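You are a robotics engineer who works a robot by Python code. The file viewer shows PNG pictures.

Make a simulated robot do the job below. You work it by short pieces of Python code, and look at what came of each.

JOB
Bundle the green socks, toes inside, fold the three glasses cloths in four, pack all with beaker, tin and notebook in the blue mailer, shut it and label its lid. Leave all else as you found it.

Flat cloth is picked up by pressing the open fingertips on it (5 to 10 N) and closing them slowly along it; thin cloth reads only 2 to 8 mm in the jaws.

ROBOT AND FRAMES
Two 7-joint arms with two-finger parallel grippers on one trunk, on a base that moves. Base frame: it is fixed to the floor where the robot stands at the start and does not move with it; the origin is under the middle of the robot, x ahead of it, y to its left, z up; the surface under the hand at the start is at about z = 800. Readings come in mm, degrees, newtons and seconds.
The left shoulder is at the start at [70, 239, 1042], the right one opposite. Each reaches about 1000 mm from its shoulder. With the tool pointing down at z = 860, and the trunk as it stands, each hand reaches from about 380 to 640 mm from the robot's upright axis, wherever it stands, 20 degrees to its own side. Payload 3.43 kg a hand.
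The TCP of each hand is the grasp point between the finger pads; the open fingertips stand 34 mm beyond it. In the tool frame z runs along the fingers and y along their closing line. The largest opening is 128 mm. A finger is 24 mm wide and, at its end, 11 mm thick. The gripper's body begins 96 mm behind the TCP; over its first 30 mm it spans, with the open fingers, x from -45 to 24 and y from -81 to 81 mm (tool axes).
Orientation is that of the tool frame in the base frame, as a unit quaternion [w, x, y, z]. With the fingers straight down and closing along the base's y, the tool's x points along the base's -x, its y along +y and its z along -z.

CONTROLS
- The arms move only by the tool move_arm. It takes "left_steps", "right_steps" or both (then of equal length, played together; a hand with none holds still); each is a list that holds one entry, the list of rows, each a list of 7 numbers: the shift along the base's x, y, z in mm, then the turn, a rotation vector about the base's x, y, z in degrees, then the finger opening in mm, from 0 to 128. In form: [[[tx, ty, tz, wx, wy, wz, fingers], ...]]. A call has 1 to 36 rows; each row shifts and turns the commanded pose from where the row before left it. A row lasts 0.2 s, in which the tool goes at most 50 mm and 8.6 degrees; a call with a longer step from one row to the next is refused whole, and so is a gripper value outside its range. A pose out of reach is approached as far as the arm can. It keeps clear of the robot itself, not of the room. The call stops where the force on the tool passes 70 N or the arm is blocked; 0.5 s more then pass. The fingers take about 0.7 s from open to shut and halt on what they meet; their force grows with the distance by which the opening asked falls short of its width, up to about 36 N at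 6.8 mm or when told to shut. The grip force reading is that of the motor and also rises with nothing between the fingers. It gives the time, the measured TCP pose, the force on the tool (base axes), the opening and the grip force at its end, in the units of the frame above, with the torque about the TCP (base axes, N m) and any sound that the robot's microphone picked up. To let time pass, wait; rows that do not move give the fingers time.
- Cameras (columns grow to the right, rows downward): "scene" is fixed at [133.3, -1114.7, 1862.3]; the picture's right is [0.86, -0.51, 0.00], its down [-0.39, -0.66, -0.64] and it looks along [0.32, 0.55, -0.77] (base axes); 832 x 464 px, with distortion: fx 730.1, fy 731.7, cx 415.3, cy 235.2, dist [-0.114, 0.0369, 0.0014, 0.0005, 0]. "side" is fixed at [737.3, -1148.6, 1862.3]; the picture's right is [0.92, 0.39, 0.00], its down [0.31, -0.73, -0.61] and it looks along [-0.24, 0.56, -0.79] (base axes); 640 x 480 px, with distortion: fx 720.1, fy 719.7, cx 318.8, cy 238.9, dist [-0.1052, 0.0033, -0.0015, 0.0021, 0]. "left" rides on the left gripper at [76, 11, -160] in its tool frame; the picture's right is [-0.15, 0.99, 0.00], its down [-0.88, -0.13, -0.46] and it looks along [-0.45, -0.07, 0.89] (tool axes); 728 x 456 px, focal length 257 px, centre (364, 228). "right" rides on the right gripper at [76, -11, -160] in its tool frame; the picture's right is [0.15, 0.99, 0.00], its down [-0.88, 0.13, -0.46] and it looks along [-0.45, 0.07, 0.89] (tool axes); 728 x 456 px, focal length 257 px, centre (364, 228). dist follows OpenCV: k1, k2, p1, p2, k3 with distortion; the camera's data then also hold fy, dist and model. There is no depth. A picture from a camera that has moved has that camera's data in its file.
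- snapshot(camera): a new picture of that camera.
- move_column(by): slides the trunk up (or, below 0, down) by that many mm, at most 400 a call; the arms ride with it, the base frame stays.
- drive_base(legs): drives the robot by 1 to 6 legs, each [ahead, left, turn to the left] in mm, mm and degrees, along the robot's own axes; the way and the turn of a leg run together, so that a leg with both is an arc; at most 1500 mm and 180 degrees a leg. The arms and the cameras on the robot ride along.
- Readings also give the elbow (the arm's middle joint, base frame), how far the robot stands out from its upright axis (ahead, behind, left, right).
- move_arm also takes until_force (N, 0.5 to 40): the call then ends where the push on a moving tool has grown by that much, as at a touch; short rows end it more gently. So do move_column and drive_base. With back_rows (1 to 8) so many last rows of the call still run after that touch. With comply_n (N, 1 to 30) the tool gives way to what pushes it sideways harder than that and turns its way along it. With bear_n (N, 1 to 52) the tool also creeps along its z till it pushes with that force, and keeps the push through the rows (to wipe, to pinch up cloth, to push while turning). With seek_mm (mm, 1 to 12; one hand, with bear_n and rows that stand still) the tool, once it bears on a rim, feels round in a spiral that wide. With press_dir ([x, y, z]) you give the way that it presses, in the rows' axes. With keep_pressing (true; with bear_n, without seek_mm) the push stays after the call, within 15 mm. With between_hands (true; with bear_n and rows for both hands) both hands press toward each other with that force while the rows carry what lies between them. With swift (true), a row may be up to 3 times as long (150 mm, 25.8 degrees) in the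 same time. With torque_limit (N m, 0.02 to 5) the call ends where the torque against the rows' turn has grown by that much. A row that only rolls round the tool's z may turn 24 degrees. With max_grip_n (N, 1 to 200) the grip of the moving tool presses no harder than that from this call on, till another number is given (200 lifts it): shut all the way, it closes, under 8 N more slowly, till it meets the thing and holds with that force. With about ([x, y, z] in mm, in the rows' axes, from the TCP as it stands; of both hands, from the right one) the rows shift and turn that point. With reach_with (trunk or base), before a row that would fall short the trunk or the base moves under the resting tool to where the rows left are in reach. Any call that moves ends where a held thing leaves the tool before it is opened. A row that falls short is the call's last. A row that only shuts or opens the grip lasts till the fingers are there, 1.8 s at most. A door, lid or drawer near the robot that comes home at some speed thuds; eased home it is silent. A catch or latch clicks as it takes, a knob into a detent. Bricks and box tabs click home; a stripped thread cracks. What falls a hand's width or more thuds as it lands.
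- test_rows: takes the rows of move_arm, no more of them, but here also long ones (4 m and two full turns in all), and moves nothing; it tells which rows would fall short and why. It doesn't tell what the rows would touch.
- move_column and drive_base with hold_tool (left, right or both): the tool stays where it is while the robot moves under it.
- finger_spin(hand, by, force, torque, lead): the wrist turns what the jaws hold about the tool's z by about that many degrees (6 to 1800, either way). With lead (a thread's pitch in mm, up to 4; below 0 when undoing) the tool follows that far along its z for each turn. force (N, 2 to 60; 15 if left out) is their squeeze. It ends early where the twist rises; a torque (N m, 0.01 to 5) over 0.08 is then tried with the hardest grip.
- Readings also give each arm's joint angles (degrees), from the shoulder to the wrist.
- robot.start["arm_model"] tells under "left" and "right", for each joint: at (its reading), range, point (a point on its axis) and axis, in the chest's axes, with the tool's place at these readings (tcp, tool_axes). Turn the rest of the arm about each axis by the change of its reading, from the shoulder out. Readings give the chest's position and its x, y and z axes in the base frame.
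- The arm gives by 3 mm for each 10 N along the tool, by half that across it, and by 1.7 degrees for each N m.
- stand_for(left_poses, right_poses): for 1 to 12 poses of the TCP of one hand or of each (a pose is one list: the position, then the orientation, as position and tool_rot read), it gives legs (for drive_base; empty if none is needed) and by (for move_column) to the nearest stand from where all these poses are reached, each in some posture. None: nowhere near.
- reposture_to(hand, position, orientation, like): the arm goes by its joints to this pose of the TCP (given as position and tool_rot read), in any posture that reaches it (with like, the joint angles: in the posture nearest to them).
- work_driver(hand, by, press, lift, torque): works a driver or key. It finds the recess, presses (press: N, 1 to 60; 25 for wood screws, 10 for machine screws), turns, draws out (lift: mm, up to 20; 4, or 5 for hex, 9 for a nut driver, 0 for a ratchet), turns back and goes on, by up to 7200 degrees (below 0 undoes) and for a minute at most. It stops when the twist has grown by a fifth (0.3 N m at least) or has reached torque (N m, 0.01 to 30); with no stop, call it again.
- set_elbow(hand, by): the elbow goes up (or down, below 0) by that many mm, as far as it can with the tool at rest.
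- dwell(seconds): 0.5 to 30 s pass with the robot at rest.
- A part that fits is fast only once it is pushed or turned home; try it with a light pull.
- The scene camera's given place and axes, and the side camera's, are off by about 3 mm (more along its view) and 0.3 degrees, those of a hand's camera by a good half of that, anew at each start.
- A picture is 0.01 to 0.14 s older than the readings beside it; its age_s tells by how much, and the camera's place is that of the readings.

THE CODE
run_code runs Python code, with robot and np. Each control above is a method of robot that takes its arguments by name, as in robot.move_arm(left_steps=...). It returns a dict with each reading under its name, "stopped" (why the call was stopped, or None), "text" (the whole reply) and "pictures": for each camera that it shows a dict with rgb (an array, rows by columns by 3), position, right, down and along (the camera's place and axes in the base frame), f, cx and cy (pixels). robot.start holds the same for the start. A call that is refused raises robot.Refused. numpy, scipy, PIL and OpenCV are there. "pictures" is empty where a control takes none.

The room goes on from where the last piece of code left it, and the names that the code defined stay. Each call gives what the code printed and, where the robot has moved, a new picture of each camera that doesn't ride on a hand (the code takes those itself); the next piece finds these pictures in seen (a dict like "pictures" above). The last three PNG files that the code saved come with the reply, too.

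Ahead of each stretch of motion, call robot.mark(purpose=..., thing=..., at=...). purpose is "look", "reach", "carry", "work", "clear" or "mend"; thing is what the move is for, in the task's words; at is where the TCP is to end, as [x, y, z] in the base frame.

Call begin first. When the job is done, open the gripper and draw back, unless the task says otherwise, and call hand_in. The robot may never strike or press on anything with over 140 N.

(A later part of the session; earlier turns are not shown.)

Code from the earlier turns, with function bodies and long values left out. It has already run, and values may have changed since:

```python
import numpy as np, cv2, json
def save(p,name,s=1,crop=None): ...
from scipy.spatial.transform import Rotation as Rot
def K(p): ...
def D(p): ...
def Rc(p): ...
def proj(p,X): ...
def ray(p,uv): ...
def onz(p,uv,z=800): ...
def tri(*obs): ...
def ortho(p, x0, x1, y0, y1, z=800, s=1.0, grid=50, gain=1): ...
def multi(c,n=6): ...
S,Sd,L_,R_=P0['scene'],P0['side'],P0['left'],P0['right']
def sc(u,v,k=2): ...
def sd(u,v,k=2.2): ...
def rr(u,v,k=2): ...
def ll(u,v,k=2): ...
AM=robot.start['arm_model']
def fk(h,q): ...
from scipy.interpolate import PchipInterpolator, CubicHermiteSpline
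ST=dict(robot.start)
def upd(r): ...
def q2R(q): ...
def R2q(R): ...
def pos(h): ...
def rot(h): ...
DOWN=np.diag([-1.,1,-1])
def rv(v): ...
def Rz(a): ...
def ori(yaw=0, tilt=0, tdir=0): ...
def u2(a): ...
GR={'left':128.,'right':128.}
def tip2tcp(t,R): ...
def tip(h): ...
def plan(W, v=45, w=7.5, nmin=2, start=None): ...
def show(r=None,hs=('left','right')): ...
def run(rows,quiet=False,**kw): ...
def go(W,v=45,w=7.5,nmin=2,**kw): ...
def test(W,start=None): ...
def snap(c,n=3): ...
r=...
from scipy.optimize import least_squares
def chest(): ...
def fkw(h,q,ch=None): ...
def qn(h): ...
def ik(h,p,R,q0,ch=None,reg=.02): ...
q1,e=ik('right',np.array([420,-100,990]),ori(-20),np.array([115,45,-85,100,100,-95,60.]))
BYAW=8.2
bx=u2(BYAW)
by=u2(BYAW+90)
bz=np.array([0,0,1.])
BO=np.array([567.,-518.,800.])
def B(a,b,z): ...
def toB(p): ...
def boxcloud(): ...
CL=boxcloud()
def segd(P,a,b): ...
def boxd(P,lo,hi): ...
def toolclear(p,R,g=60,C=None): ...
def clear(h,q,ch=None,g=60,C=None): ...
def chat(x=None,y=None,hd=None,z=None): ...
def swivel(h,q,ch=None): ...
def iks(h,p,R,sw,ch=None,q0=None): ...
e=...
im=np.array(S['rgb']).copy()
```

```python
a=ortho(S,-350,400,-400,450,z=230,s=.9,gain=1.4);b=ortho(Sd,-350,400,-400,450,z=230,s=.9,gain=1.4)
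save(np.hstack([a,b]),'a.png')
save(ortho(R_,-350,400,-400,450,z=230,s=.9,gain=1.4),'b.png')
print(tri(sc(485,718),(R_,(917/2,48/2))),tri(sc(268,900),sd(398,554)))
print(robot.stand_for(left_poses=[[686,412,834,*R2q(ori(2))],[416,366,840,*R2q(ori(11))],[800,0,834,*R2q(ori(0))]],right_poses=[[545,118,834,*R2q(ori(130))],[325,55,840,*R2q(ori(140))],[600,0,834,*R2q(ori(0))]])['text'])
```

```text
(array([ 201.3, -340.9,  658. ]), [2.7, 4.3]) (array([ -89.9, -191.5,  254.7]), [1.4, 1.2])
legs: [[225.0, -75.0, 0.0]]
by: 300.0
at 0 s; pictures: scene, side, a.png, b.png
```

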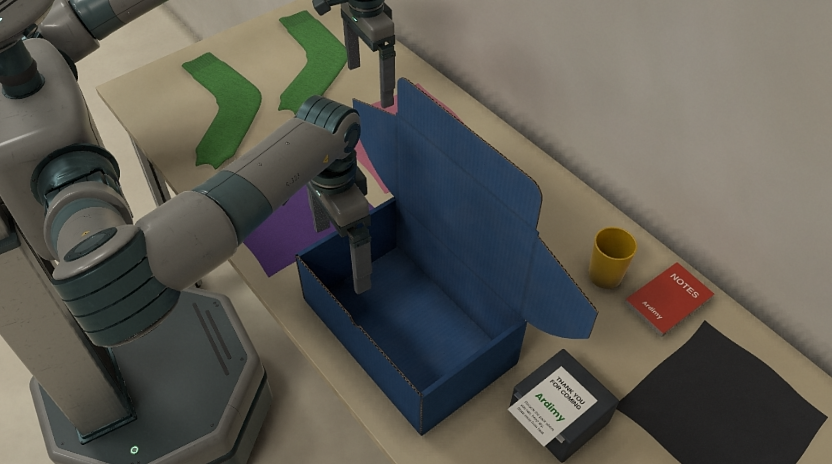

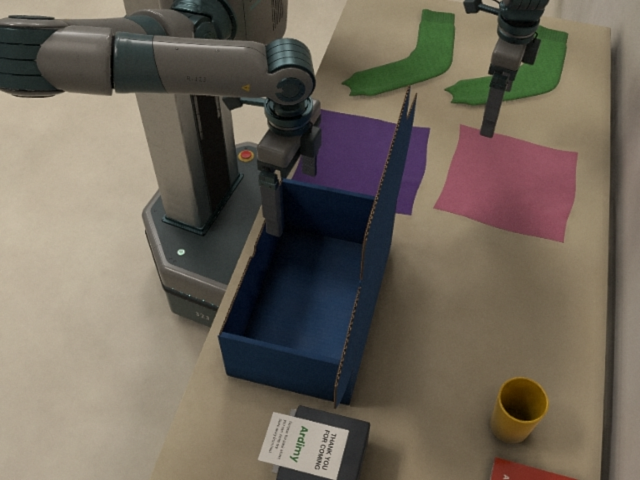

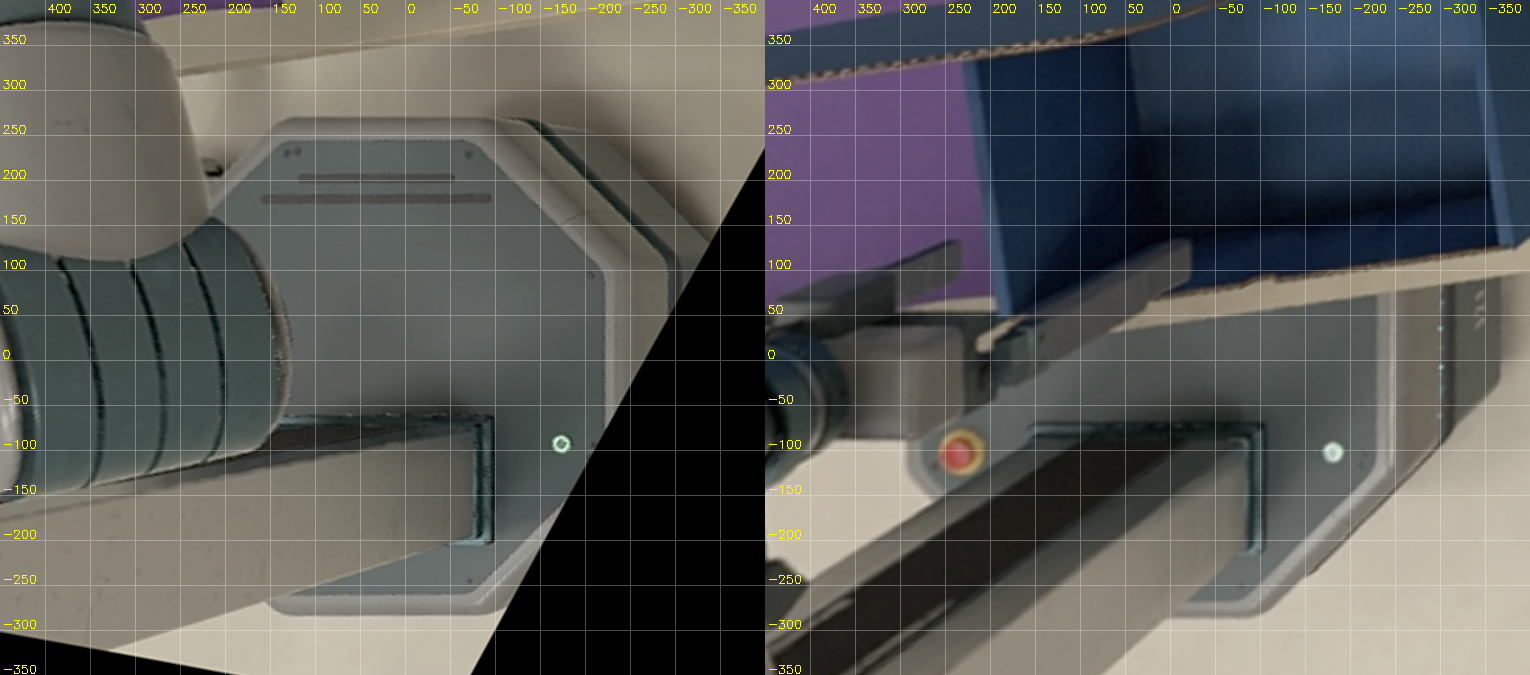

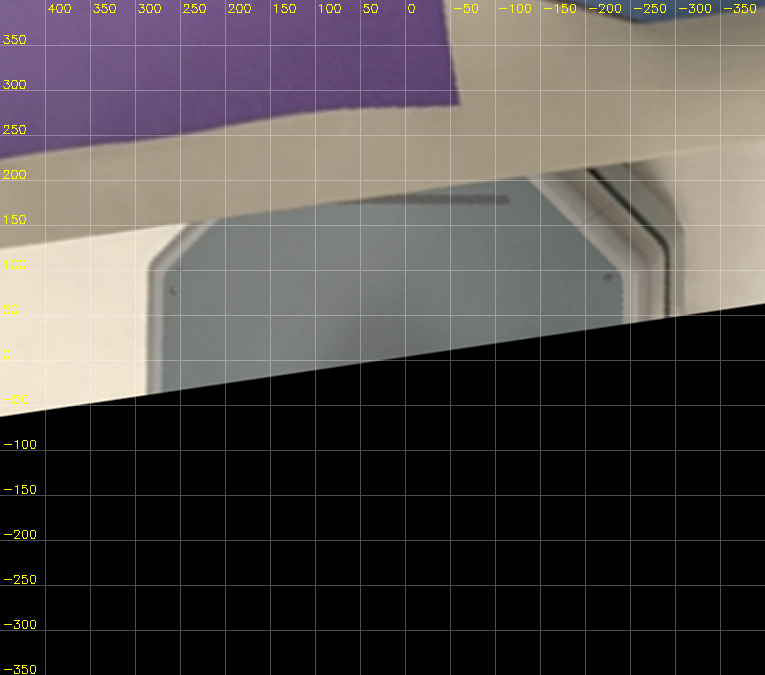

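```python
for z in (1150,1200):
  ch=chat(0,95,8,z)
  print('z',z,'after drive',clear('right',qn('right'),ch,128),clear('left',qn('left'),ch,128),fkw('right',qn('right'),ch)[0],fkw('left',qn('left'),ch)[0])
  for yaw,q7 in((130,-40),(-50,130)):
    q1,e=iks('right',np.array([535,110,920]),ori(yaw),25,ch,np.array([110,20,-85,90,100,-90,q7]))
    print(q1,e)
    for f in np.linspace(0,1,11):
        q=qn('right')*(1-f)+q1*f
        a,Bm,pt=fkw('right',q,ch);print('  ',round(f,1),a,np.round(Bm[:,2],2).tolist(),pt[3],clear('right',q,ch,128))
    for p in([545,118,834],[325,55,840]):
        q,e=iks('right',np.array(p),ori(yaw),0,ch,q1);print(p,q,e,clear('right',q,ch))
```

```text
z 1150 after drive ('body', 44) ('fing', 301) [ 446.  -298.7 1110.3] [ 642.   104.9 1089.5]
[ 109.4   21.5 -114.8  109.9  102.2  -68.   -40. ] 0.0
   0.0 [ 446.  -298.7 1110.3] [0.0, -0.0, -1.0] [ 165.  -483.1 1388. ] ('body', 44)
   0.1 [ 447.4 -319.5 1070.8] [0.03, 0.17, -0.98] [ 145.1 -524.7 1316.4] ('body', 45)
   0.2 [ 457.7 -310.4 1024.2] [0.04, 0.33, -0.94] [ 150.3 -548.  1240. ] ('body', 28)
   0.3 [ 476.  -272.6  981.1] [0.02, 0.47, -0.88] [ 180.2 -552.3 1169.4] ('body', 0)
   0.4 [ 497.  -211.6  949.1] [-0.03, 0.56, -0.83] [ 230.6 -538.  1114.2] ('wrist', -17)
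   0.5 [ 514.  -136.4  930.7] [-0.11, 0.6, -0.8] [ 294.3 -507.  1081.7] ('wrist', -41)
   0.6 [522.1 -57.9 923.3] [-0.18, 0.58, -0.8] [ 362.1 -461.9 1076. ] ('fore', -30)
   0.7 [521.5  13.1 921.3] [-0.23, 0.5, -0.84] [ 424.5 -405.7 1097.1] ('fore', -22)
   0.8 [517.5  67.8 919.5] [-0.22, 0.37, -0.9] [ 472.8 -342.  1141.8] ('fore', -12)
   0.9 [519.1 100.6 917.2] [-0.15, 0.19, -0.97] [ 500.4 -274.  1204. ] ('upper', 32)
   1.0 [535. 110. 920.] [-0.0, -0.0, -1.0] [ 503.3 -204.7 1275.6] ('upper', 117)
[545, 118, 834] [ 82.8  23.9 -93.4 106.1  82.1 -85.7 -39.4] 0.0 ('upper', -19)
[325, 55, 840] [ 81.   24.5 -97.9 142.   77.8 -89.3  -3.9] 16.2 ('upper', -27)
[ 109.4   21.6 -114.8  109.9  102.2  -68.   140. ] 0.0
   0.0 [ 446.  -298.7 1110.3] [0.0, -0.0, -1.0] [ 165.  -483.1 1388. ] ('body', 44)
   0.1 [ 447.4 -319.4 1070.8] [0.03, 0.17, -0.98] [ 145.1 -524.7 1316.4] ('body', 54)
   0.2 [ 457.7 -310.4 1024.2] [0.04, 0.33, -0.94] [ 150.3 -548.  1240. ] ('body', 33)
   0.3 [ 476.  -272.6  981.1] [0.02, 0.47, -0.88] [ 180.2 -552.3 1169.4] ('body', 0)
   0.4 [ 497.  -211.6  949.1] [-0.03, 0.56, -0.83] [ 230.6 -538.  1114.2] ('wrist', -17)
   0.5 [ 514.  -136.4  930.7] [-0.11, 0.6, -0.8] [ 294.3 -507.1 1081.7] ('wrist', -41)
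   0.6 [522.1 -57.9 923.4] [-0.18, 0.58, -0.8] [ 362.1 -461.9 1076. ] ('fore', -30)
   0.7 [521.5  13.1 921.3] [-0.23, 0.5, -0.84] [ 424.5 -405.7 1097.1] ('fore', -22)
   0.8 [517.5  67.8 919.5] [-0.22, 0.36, -0.9] [ 472.8 -342.  1141.9] ('fore', -12)
   0.9 [519.1 100.6 917.2] [-0.15, 0.19, -0.97] [ 500.3 -274.1 1204. ] ('upper', 32)
   1.0 [535. 110. 920.] [0.0, 0.0, -1.0] [ 503.3 -204.8 1275.6] ('upper', 117)
[545, 118, 834] [ 82.8  23.9 -93.4 106.1  82.1 -85.7 140.6] 0.0 ('upper', -19)
[325, 55, 840] [  60.4   24.   -76.2  142.    75.3 -111.2  170. ] 16.4 ('upper', 14)
z 1200 after drive ('fing', 77) ('fing', 303) [ 446.  -298.7 1160.3] [ 642.   104.9 1139.5]
[ 104.7   20.8 -116.8  109.5   96.8  -65.4  -38.1] 0.0
   0.0 [ 446.  -298.7 1160.3] [0.0, -0.0, -1.0] [ 165.  -483.1 1438. ] ('fing', 77)
   0.1 [ 448.5 -321.2 1116.7] [0.03, 0.16, -0.99] [ 146.6 -524.7 1365.9] ('body', 45)
   0.2 [ 459.1 -313.4 1065.2] [0.03, 0.32, -0.95] [ 152.2 -548.  1288.9] ('body', 28)
   0.3 [ 476.9 -276.  1016.4] [0.01, 0.45, -0.89] [ 181.6 -552.1 1217.1] ('body', 0)
   0.4 [ 497.  -214.5  978.2] [-0.04, 0.54, -0.84] [ 230.8 -537.6 1159.8] ('wrist', -11)
   0.5 [ 513.  -138.2  953.5] [-0.11, 0.58, -0.81] [ 293.2 -506.1 1123.9] ('wrist', -26)
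   0.6 [520.4 -58.4 940.2] [-0.18, 0.56, -0.81] [ 360.4 -460.2 1113.6] ('fore', -11)
   0.7 [519.3  13.6 932.8] [-0.23, 0.48, -0.85] [ 423.2 -403.2 1129.4] ('fore', -13)
   0.8 [515.2  68.7 926.6] [-0.22, 0.35, -0.91] [ 473.5 -338.4 1168.4] ('fore', 8)
   0.9 [517.4 101.3 920.5] [-0.15, 0.19, -0.97] [ 504.8 -269.1 1225.3] ('upper', 40)
   1.0 [535. 110. 920.] [-0.0, -0.0, -1.0] [ 513.  -198.5 1292.7] ('upper', 129)
[545, 118, 834] [ 78.5  23.5 -95.5 104.   77.5 -82.8 -40.2] 0.0 ('upper', -4)
[325, 55, 840] [  75.5   25.5 -102.9  142.    67.4  -88.7   -3.7] 3.4 ('upper', -25)
[ 104.7   20.8 -116.8  109.5   96.8  -65.4  141.9] 0.0
   0.0 [ 446.  -298.7 1160.3] [0.0, -0.0, -1.0] [ 165.  -483.1 1438. ] ('fing', 77)
   0.1 [ 448.5 -321.2 1116.7] [0.03, 0.16, -0.99] [ 146.6 -524.7 1365.9] ('body', 56)
   0.2 [ 459.1 -313.4 1065.2] [0.03, 0.32, -0.95] [ 152.2 -548.  1288.9] ('fing', 33)
   0.3 [ 476.9 -276.  1016.4] [0.01, 0.45, -0.89] [ 181.6 -552.1 1217.1] ('body', 5)
   0.4 [ 497.  -214.5  978.2] [-0.04, 0.54, -0.84] [ 230.8 -537.6 1159.8] ('wrist', -11)
   0.5 [ 513.1 -138.2  953.6] [-0.11, 0.58, -0.81] [ 293.2 -506.1 1124. ] ('wrist', -26)
   0.6 [520.4 -58.4 940.2] [-0.18, 0.56, -0.81] [ 360.4 -460.2 1113.6] ('fore', -11)
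   0.7 [519.3  13.6 932.9] [-0.23, 0.48, -0.85] [ 423.2 -403.2 1129.4] ('fore', -13)
   0.8 [515.2  68.7 926.6] [-0.22, 0.35, -0.91] [ 473.5 -338.4 1168.5] ('fore', 8)
   0.9 [517.4 101.3 920.5] [-0.15, 0.19, -0.97] [ 504.8 -269.2 1225.3] ('upper', 40)
   1.0 [535. 110. 920.] [0.0, 0.0, -1.0] [ 513.  -198.6 1292.7] ('upper', 129)
[545, 118, 834] [ 78.5  23.5 -95.5 104.   77.5 -82.8 139.8] 0.0 ('upper', -4)
[325, 55, 840] [  61.8   26.9  -88.3  142.    65.9 -102.3  170. ] 3.6 ('upper', -4)
at 0 s; pictures: none, as the robot has not moved
```

```python
robot.mark(purpose='reach',thing='far green sock',at=[686,410,880])
r=upd(robot.move_column(by=230));show(r)
r=go({'left':[([680,330,1010],ori(2),60),([686,408,890],ori(2),44)]})
print(ST['chest position'],swivel('left',qn('left')))
pl=snap('left');save(pl,'l.png',2);save(ortho(pl,550,800,200,520,z=804,s=3),'o.png')
q1,e=iks('right',np.array([470,60,1030]),ori(130),30,None,np.array([110,20,-85,90,100,-90,-40]));print(q1,e)
for f in np.linspace(0,1,11):
    q=qn('right')*(1-f)+q1*f
    a,Bm,pt=fkw('right',q);print('  ',round(f,1),a,np.round(Bm[:,2],2).tolist(),pt[3],clear('right',q,None,128))
```

```text
t 3.5 stopped: None
left [ 644.9  -83.4 1205.9] z [-0.0, 0.0, -1.0] y [-0.0, 1.0, 0.0] F [-0.2, -0.2, -1.0] w 128.1 gf 0.1 elb [482.0, 213.0, 1392.0] q [106.2, 0.8, -88.8, 66.8, 104.4, -97.6, 67.1]
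right [ 394.5 -456.5 1226.4] z [-0.0, 0.0, -1.0] y [0.0, 1.0, 0.0] F [-0.3, 0.1, -0.4] w 128.1 gf 0.0 elb [87.0, -598.0, 1508.0] q [3.7, 122.7, 4.9, 122.9, 122.4, -79.7, 30.2]
t 8.0 stopped: None
left [684.1 409.2 891.4] z [-0.0, -0.0, -1.0] y [-0.03, 1.0, -0.0] F [0.6, -0.4, -0.1] w 43.0 gf 0.2 elb [379.0, 533.0, 1220.0] q [81.9, 47.5, -98.6, 74.9, 88.5, -74.5, 30.0]
  | left joints allow a turn about the tool's z of: [200.0, -140.0]
[4.1, -0.3, 1268.6] 9.32845529688545
[ 111.     5.1 -113.9  109.9  104.   -63.2  -32.9] 0.0
   0.0 [ 391.2 -453.2 1230. ] [0.0, -0.0, -1.0] [  87.  -595.8 1506.2] ('fing', 142)
   0.1 [ 393.2 -467.9 1185.2] [0.06, 0.2, -0.98] [  64.1 -638.6 1423.5] ('fing', 142)
   0.2 [ 410.5 -448.8 1135.7] [0.09, 0.39, -0.92] [  73.5 -662.  1336.3] ('body', 111)
   0.3 [ 439.7 -397.5 1094.3] [0.08, 0.54, -0.84] [ 114.1 -664.9 1258. ] ('body', 62)
   0.4 [ 471.1 -320.2 1069.1] [0.03, 0.65, -0.76] [ 179.6 -647.4 1200.5] ('body', 3)
   0.5 [ 493.8 -227.5 1060.7] [-0.07, 0.69, -0.72] [ 259.5 -611.  1172. ] ('wrist', -11)
   0.6 [ 500.3 -132.2 1062.5] [-0.16, 0.67, -0.73] [ 341.3 -557.8 1175.6] ('fore', 2)
   0.7 [ 490.8  -47.2 1064.6] [-0.23, 0.58, -0.78] [ 412.3 -491.  1209.4] ('fore', 14)
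   0.8 [ 473.6   16.7 1059. ] [-0.24, 0.42, -0.87] [ 462.2 -414.2 1266.7] ('fore', 28)
   0.9 [ 462.3   52.8 1044.7] [-0.16, 0.22, -0.96] [ 484.3 -331.1 1337.7] ('fore', 96)
   1.0 [ 470.   60. 1030.] [-0.0, -0.0, -1.0] [ 476.2 -245.5 1410.8] ('upper', 193)
at 8 s; pictures: scene, side, l.png, o.png
```

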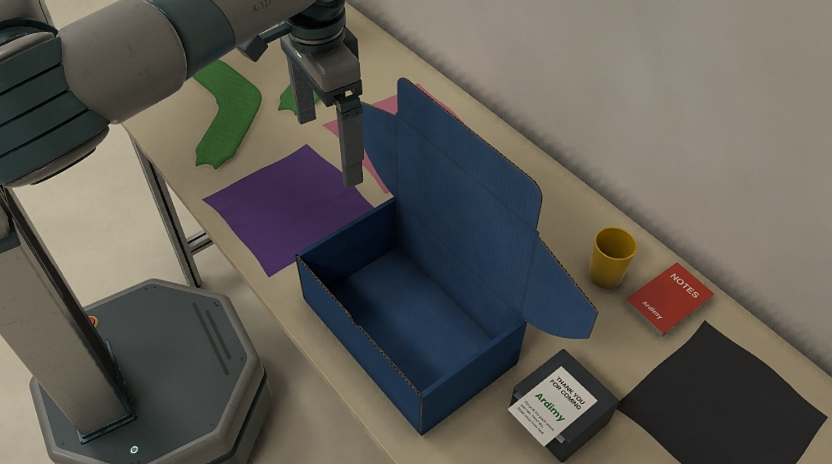

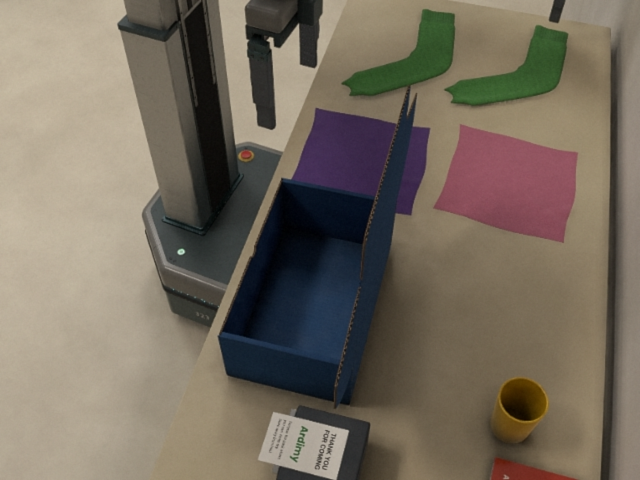

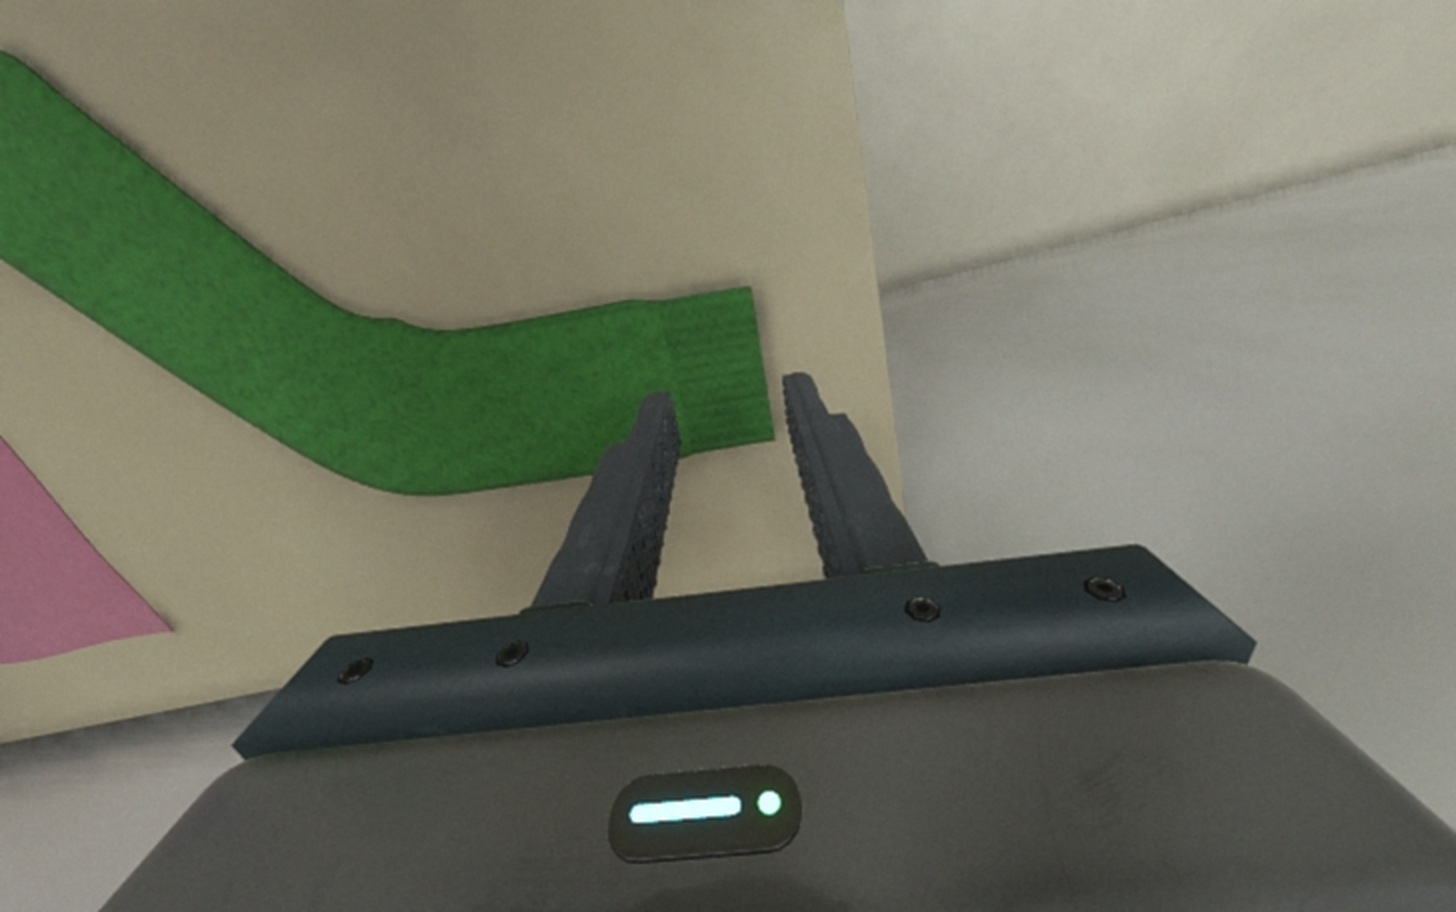

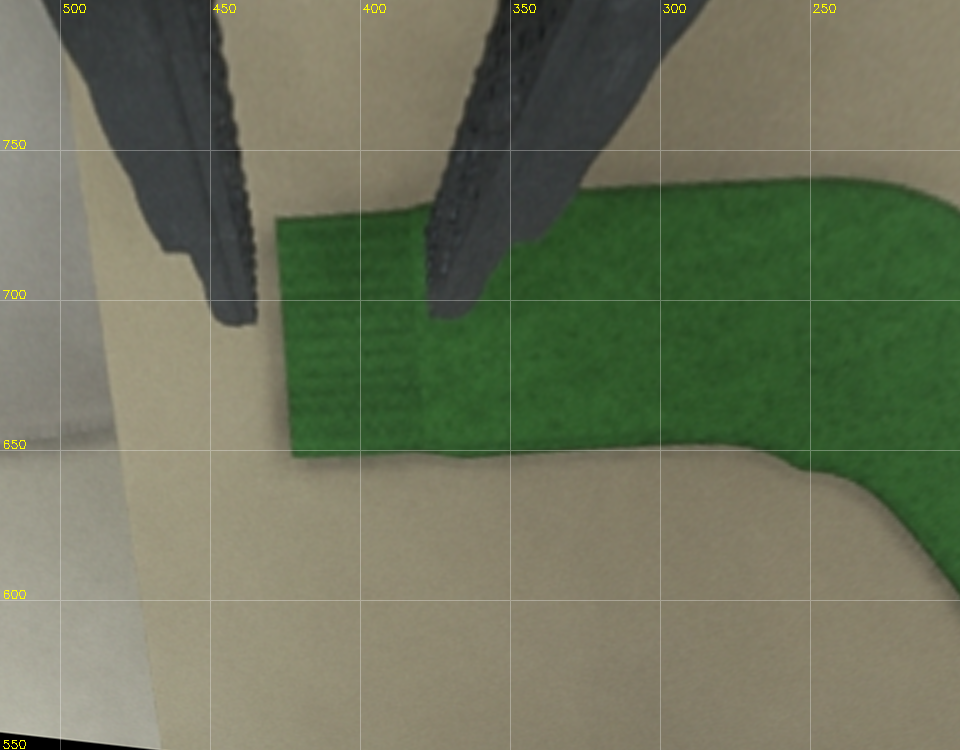

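```python
for p in ([400,0,1130],[380,-20,1150],[420,40,1180],[380,30,1100],[450,60,1200]):
  for sw in (20,35):
    q1,e=iks('right',np.array(p),ori(130),sw,None,np.array([110,20,-85,90,100,-90,-40]))
    cs=[clear('right',qn('right')*(1-f)+q1*f,None,128) for f in np.linspace(0,1,21)]
    zs=min(fkw('right',qn('right')*(1-f)+q1*f)[0][2] for f in np.linspace(0,1,21))
    print(p,sw,q1,e,min(cs,key=lambda x:x[1]),round(zs))
```

```text
[400, 0, 1130] 20 [114.8  16.1 -98.9 125.3 109.  -75.2 -25.2] 0.0 ('body', 9) 1117
[400, 0, 1130] 35 [ 126.5   13.  -111.2  125.3  115.3  -61.8  -31. ] 0.0 ('body', 5) 1130
[380, -20, 1150] 20 [117.5  18.8 -97.2 129.2 112.  -75.5 -24.1] 0.0 ('body', 23) 1131
[380, -20, 1150] 35 [ 129.7   16.  -110.   129.2  117.8  -62.3  -30.6] 0.0 ('body', 21) 1143
[420, 40, 1180] 20 [117.4  11.9 -94.9 115.5 114.9 -79.7 -29.8] 0.0 ('fing', 0) 1135
[420, 40, 1180] 35 [ 128.5    9.7 -107.   115.5  122.6  -67.5  -36.7] 0.0 ('body', 3) 1148
[380, 30, 1100] 20 [111.7  10.6 -99.3 125.8 104.9 -73.7 -18.7] 0.0 ('body', 7) 1100
[380, 30, 1100] 35 [ 123.2    7.6 -110.5  125.8  110.9  -59.9  -23.5] 0.0 ('body', 2) 1100
[450, 60, 1200] 20 [117.7   9.6 -94.6 107.5 116.4 -82.4 -35. ] 0.0 ('body', 0) 1137
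[450, 60, 1200] 35 [ 128.3    7.7 -106.7  107.5  125.   -71.   -41.9] 0.0 ('fing', 0) 1148
at 8 s; pictures: none, as the robot has not moved
```

```python
for p in ([380,-150,1130],[350,-100,1130],[350,-200,1150],[400,-200,1150],[340,-50,1120]):
  for yaw in (40,80,130):
    q1,e=iks('right',np.array(p),ori(yaw),25,None,np.array([110,20,-85,90,100,-90,90-yaw]))
    cs=[clear('right',qn('right')*(1-f)+q1*f,None,128) for f in np.linspace(0,1,21)]
    zs=min(fkw('right',qn('right')*(1-f)+q1*f)[0][2] for f in np.linspace(0,1,21))
    print(p,yaw,q1,e,min(cs,key=lambda x:x[1]),round(zs))
```

```text
[380, -150, 1130] 40 [ 128.    36.3 -114.5  139.7  110.5  -67.9   52.8] 0.0 ('body', 60) 1121
[380, -150, 1130] 80 [ 128.    36.3 -114.5  139.7  110.5  -67.9   12.8] 0.0 ('body', 47) 1121
[380, -150, 1130] 130 [ 128.    36.3 -114.5  139.7  110.5  -67.9  -37.2] 0.0 ('body', 45) 1121
[350, -100, 1130] 40 [ 124.6   28.3 -107.1  141.4  110.5  -67.5   64.3] 0.0 ('body', 67) 1129
[350, -100, 1130] 80 [ 124.6   28.3 -107.1  141.4  110.5  -67.5   24.3] 0.0 ('body', 54) 1129
[350, -100, 1130] 130 [ 124.6   28.3 -107.1  141.4  110.5  -67.5  -25.7] 0.0 ('body', 49) 1129
[350, -200, 1150] 40 [ 137.2   43.5 -120.7  142.   116.9  -68.8   43.8] 14.1 ('body', 75) 1134
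[350, -200, 1150] 80 [ 137.2   43.5 -120.7  142.   116.9  -68.8    3.9] 14.1 ('body', 63) 1134
[350, -200, 1150] 130 [ 137.2   43.5 -120.7  142.   116.9  -68.8  -46.1] 14.1 ('body', 63) 1134
[400, -200, 1150] 40 [ 135.    43.2 -121.8  137.   114.   -69.4   40.3] 0.0 ('body', 54) 1125
[400, -200, 1150] 80 [ 135.    43.2 -121.8  137.   114.   -69.4    0.3] 0.0 ('body', 46) 1125
[400, -200, 1150] 130 [ 135.    43.2 -121.8  137.   114.   -69.4  -49.7] 0.0 ('fing', 44) 1125
[340, -50, 1120] 40 [ 120.7   20.  -103.1  139.1  108.6  -67.6   72. ] 0.0 ('body', 58) 1120
[340, -50, 1120] 80 [ 120.7   20.  -103.1  139.1  108.6  -67.6   32. ] 0.0 ('body', 43) 1120
[340, -50, 1120] 130 [ 120.7   20.  -103.1  139.1  108.6  -67.6  -18. ] 0.0 ('body', 37) 1120
at 8 s; pictures: none, as the robot has not moved
```

```python
robot.mark(purpose='reach',thing='far green sock',at=[545,118,890])
q1,e=iks('right',np.array([355,-110,1130]),ori(45),25,None,np.array([110,20,-85,90,100,-90,45]));print(q1,e)
r=upd(robot.reposture_to(hand='right',position=[355,-110,1130],orientation=R2q(ori(45)),like=[float(x) for x in q1]));show(r)
print(swivel('right',qn('right')),clear('right',qn('right')))
pr=snap('right');save(pr,'r.png',2)
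test({'right':[([470,60,1010],ori(100)),([545,118,900],ori(130)),([545,118,834],ori(130)),([545,118,960],ori(130)),([325,55,840],ori(140))]});
```

```text
[ 125.2   30.  -108.5  141.3  110.5  -67.5   57.3] 0.0
Traceback (most recent call last):
  File "code14", line 4, in <module>
    r=upd(robot.reposture_to(hand='right',position=[355,-110,1130],orientation=R2q(ori(45)),like=[float(x) for x in q1]));show(r)
          ~~~~~~~~~~~~~~~~~~^^^^^^^^^^^^^^^^^^^^^^^^^^^^^^^^^^^^^^^^^^^^^^^^^^^^^^^^^^^^^^^^^^^^^^^^^^^^^^^^^^^^^^^^^^^^
Refused: it found no way there; nothing moved
at 8 s; pictures: scene, side
```

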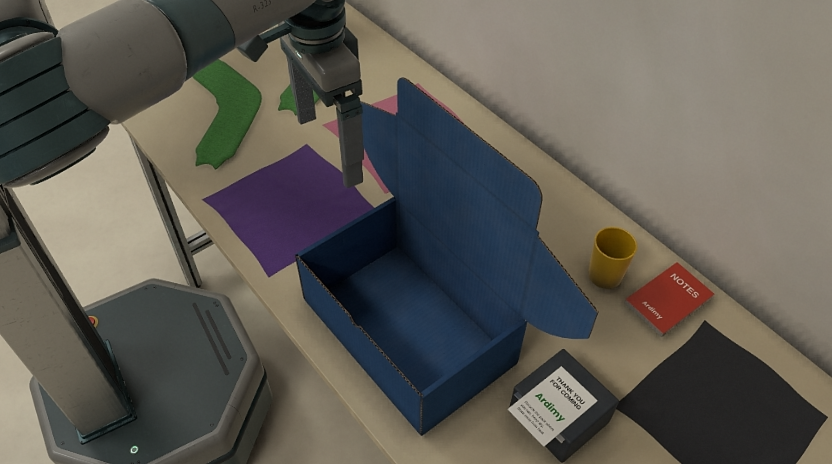

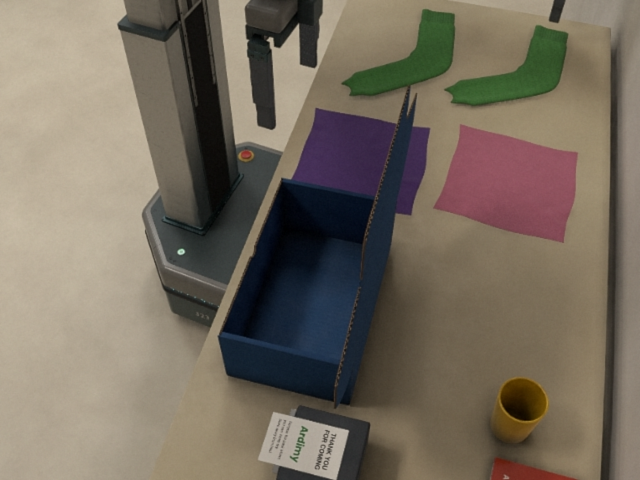

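```python
res=[]
for x in (380,400,420):
 for y in (-250,-180,-110,-40):
  for z in (1060,1120,1200):
   for yaw in (0,25):
    q1,e=iks('right',np.array([x,y,z]),ori(yaw),20,None,np.array([110,20,-85,90,100,-90,90-yaw]))
    if e>.5 or q1[3]>135: continue
    cs=[clear('right',qn('right')*(1-f)+q1*f,None,128) for f in np.linspace(0,1,15)]
    res.append((min(c[1] for c in cs),[x,y,z],yaw,q1))
res.sort(key=lambda a:-a[0])
for a in res[:15]: print(a)
```

```text
(85, [400, -250, 1200], 0, array([ 143.8,   50.6, -124.2,  133.9,  120.6,  -77.1,   69.6]))
(84, [380, -110, 1200], 0, array([ 127.4,   32.9, -100.7,  133.1,  120.4,  -77.3,   93.7]))
(82, [400, -180, 1200], 0, array([ 133.7,   42.5, -110.9,  133.1,  120.4,  -77.3,   81.3]))
(74, [400, -110, 1200], 0, array([ 126.8,   32.9, -101.9,  130.1,  119.7,  -78. ,   90.8]))
(72, [400, -110, 1120], 0, array([ 118.7,   31.8, -106.2,  134.9,  107.5,  -73.1,   97. ]))
(72, [420, -250, 1200], 0, array([ 141.6,   49.9, -123.4,  130.7,  119.8,  -77.8,   67.9]))
(71, [420, -180, 1200], 0, array([ 132.5,   41.9, -111.4,  130. ,  119.6,  -78. ,   78.9]))
(70, [420, -180, 1120], 0, array([ 123.2,   41.9, -113.7,  134.7,  107.5,  -73.1,   85.1]))
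(67, [380, -40, 1200], 0, array([122.7,  22.7, -94.8, 127.9, 119.2, -78.5, 100.9]))
(66, [380, -110, 1200], 25, array([ 127.4,   32.9, -100.7,  133.1,  120.4,  -77.3,   68.7]))
(66, [400, -250, 1200], 25, array([ 143.8,   50.6, -124.2,  133.9,  120.6,  -77.1,   44.6]))
(65, [380, -40, 1120], 0, array([ 115.6,   21. , -100.5,  132.5,  107.5,  -73.5,  106.8]))
(63, [400, -180, 1200], 25, array([ 133.7,   42.4, -110.9,  133.1,  120.4,  -77.3,   56.3]))
(61, [420, -110, 1200], 0, array([ 126.2,   32.7, -102.9,  127.1,  119. ,  -78.6,   87.9]))
(60, [380, -40, 1060], 0, array([ 109.7,   19.5, -105.4,  134.1,   97.8,  -71.1,  110.8]))
at 8 s; pictures: none, as the robot has not moved
```

```python
robot.mark(purpose='reach',thing='far green sock',at=[545,118,890])
done=False
for p,yaw,sw in (([405,-100,1140],0,15),([400,-110,1200],0,15),([400,-110,1200],0,0),([420,-180,1200],0,10)):
    q1,e=iks('right',np.array(p),ori(yaw),sw,None,np.array([110,20,-85,90,100,-90,90]))
    c=min(clear('right',qn('right')*(1-f)+q1*f,None,128)[1] for f in np.linspace(0,1,15))
    print(p,q1,e,c)
    if c<50: continue
    try:
        r=upd(robot.reposture_to(hand='right',position=p,orientation=R2q(ori(yaw)),like=[float(x) for x in q1]));show(r);done=True;break
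    except robot.Refused as ex: print(ex)
print(swivel('right',qn('right')),clear('right',qn('right')))
if done:
    pr=snap('right');save(pr,'r.png',2)
    test({'right':[([470,60,1010],ori(100)),([545,118,900],ori(130)),([545,118,834],ori(130)),([545,118,960],ori(130)),([325,55,840],ori(140))]});
```

```text
[405, -100, 1140] [115.5  31.5 -99.  132.5 109.3 -79.   97.4] 0.0 69
it found no way there; nothing moved
[400, -110, 1200] [122.1  33.5 -96.3 130.1 118.1 -82.2  93.2] 0.0 74
it found no way there; nothing moved
[400, -110, 1200] [107.8  33.  -79.3 130.1 114.7 -95.4  99.7] 0.0 80
it found no way there; nothing moved
[420, -180, 1200] [122.   44.  -98.1 130.  116.8 -86.6  83.6] 0.0 74
t 16.5 stopped: None
left [684.1 410.3 891.5] z [-0.0, -0.0, -1.0] y [-0.03, 1.0, -0.0] F [-0.3, 0.6, -0.2] w 43.0 gf 0.2 elb [379.0, 534.0, 1223.0] q [81.7, 47.5, -98.7, 74.9, 88.5, -74.1, 30.0]
right [ 420.3 -180.6 1199.7] z [0.0, 0.0, -1.0] y [-0.0, 1.0, -0.0] F [0.1, -0.6, 0.4] w 128.1 gf 0.0 elb [358.0, -514.0, 1435.0] q [119.9, 44.1, -95.4, 131.0, 116.0, -88.0, 85.2]
8.219230338993167 ('fing', 139)
every row is in reach
at 16 s; pictures: scene, side, r.png
```

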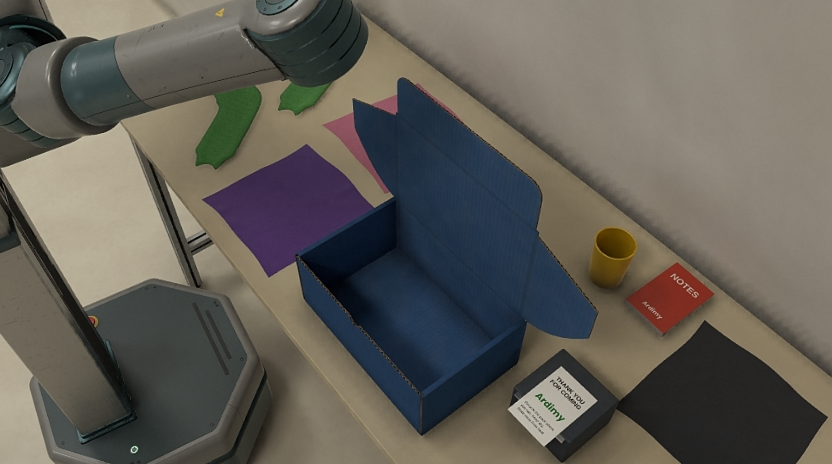

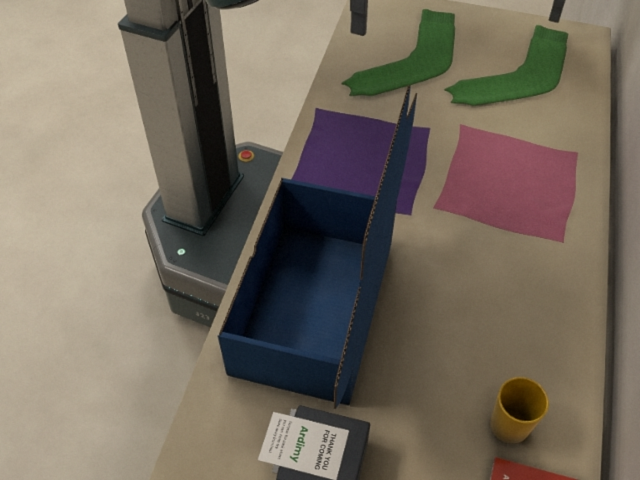

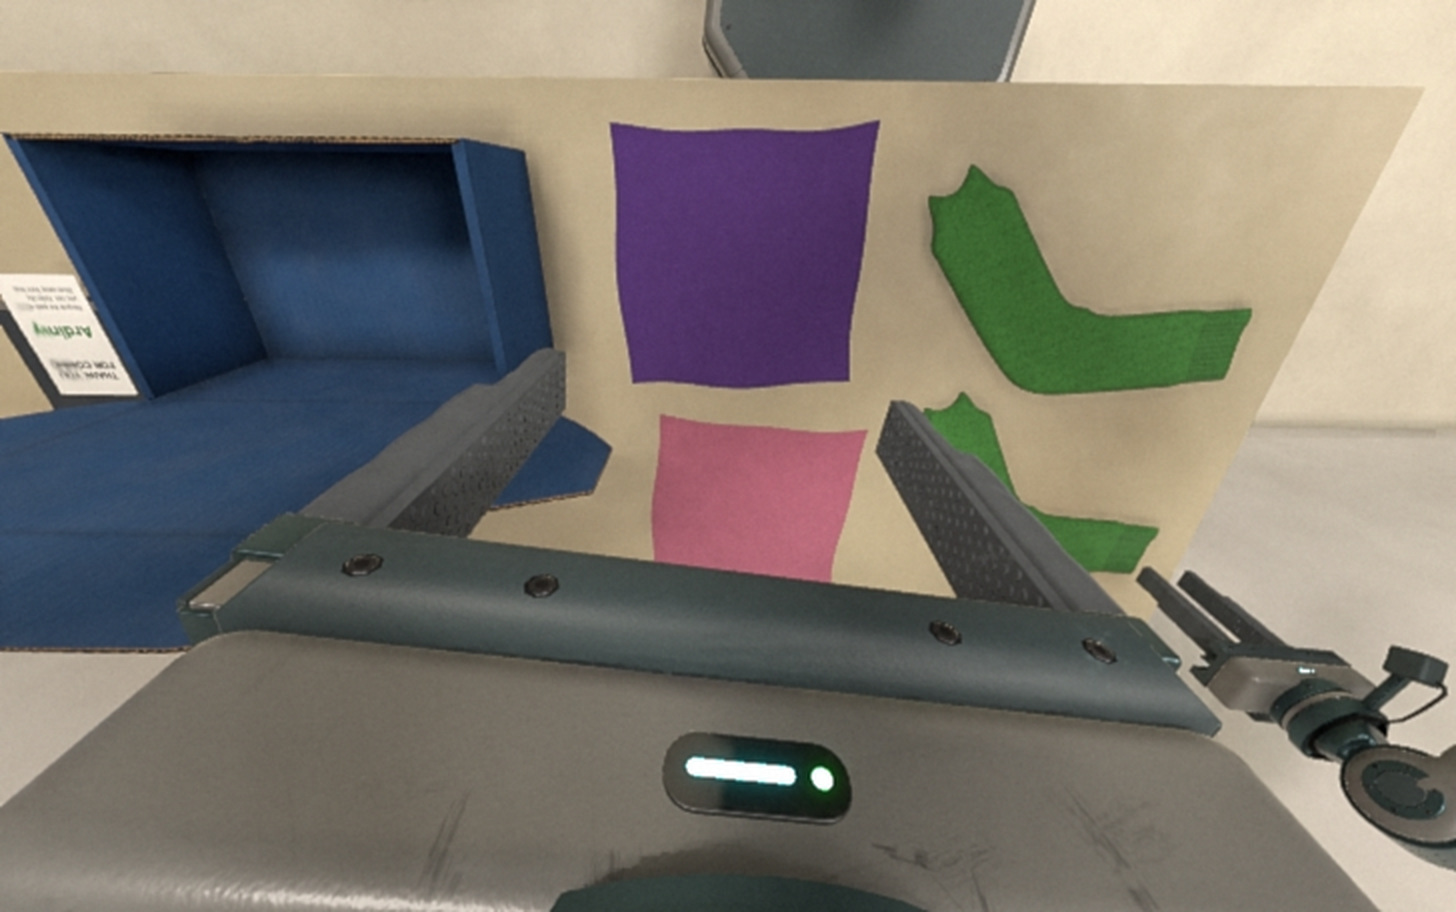

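```python
PR1=pr
def pathclear(h,sw,ch=None,g=60,C=None,step=2):
    p,Rs=plan.poses[h];q=qn(h);out=[]
    for k in list(range(0,len(p),step))+[len(p)-1]:
        q,e=iks(h,p[k],Rs[k],sw,ch,q);out.append((clear(h,q,ch,g,C),k,e,q))
    m=min(out,key=lambda a:a[0][1]);print(h,'sw',sw,'min',m[0],'row',m[1],'of',len(p),'maxerr',max(a[2] for a in out),'qend',out[-1][3])
rows=plan({'right':[([470,30,1080],ori(75),70),([535,112,915],ori(130),44)]})
pathclear('right',0);pathclear('right',8)
r=run(rows);print(swivel('right',qn('right')),clear('right',qn('right')))
pr=snap('right');PR2=pr;save(pr,'r.png',2);save(ortho(pr,250,780,-30,470,z=805,s=1.8),'o.png')
save(ortho(PR1,250,780,-30,470,z=805,s=1.8),'o1.png')
```

```text
right sw 0 min ('upper', 57) row 14 of 20 maxerr 0.0 qend [ 80.7   2.1 -97.   89.5  80.7 -82.5 -41.4]
right sw 8 min ('upper', 81) row 16 of 20 maxerr 0.0 qend [  85.6    1.2 -103.4   89.5   85.6  -76.4  -40.7]
t 21.0 stopped: None
right [534.9 113.3 914.4] z [-0.0, -0.0, -1.0] y [-0.77, -0.64, 0.0] F [-0.4, -0.1, 0.2] w 44.9 gf 0.0 elb [497.0, -215.0, 1234.0] q [86.0, 1.0, -103.4, 89.9, 85.8, -76.6, -40.1]
  | right joints allow a turn about the tool's z of: [210.0, -130.0]
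8.226261134674075 ('upper', 97)
at 21 s; pictures: scene, side, r.png, o.png, o1.png
```

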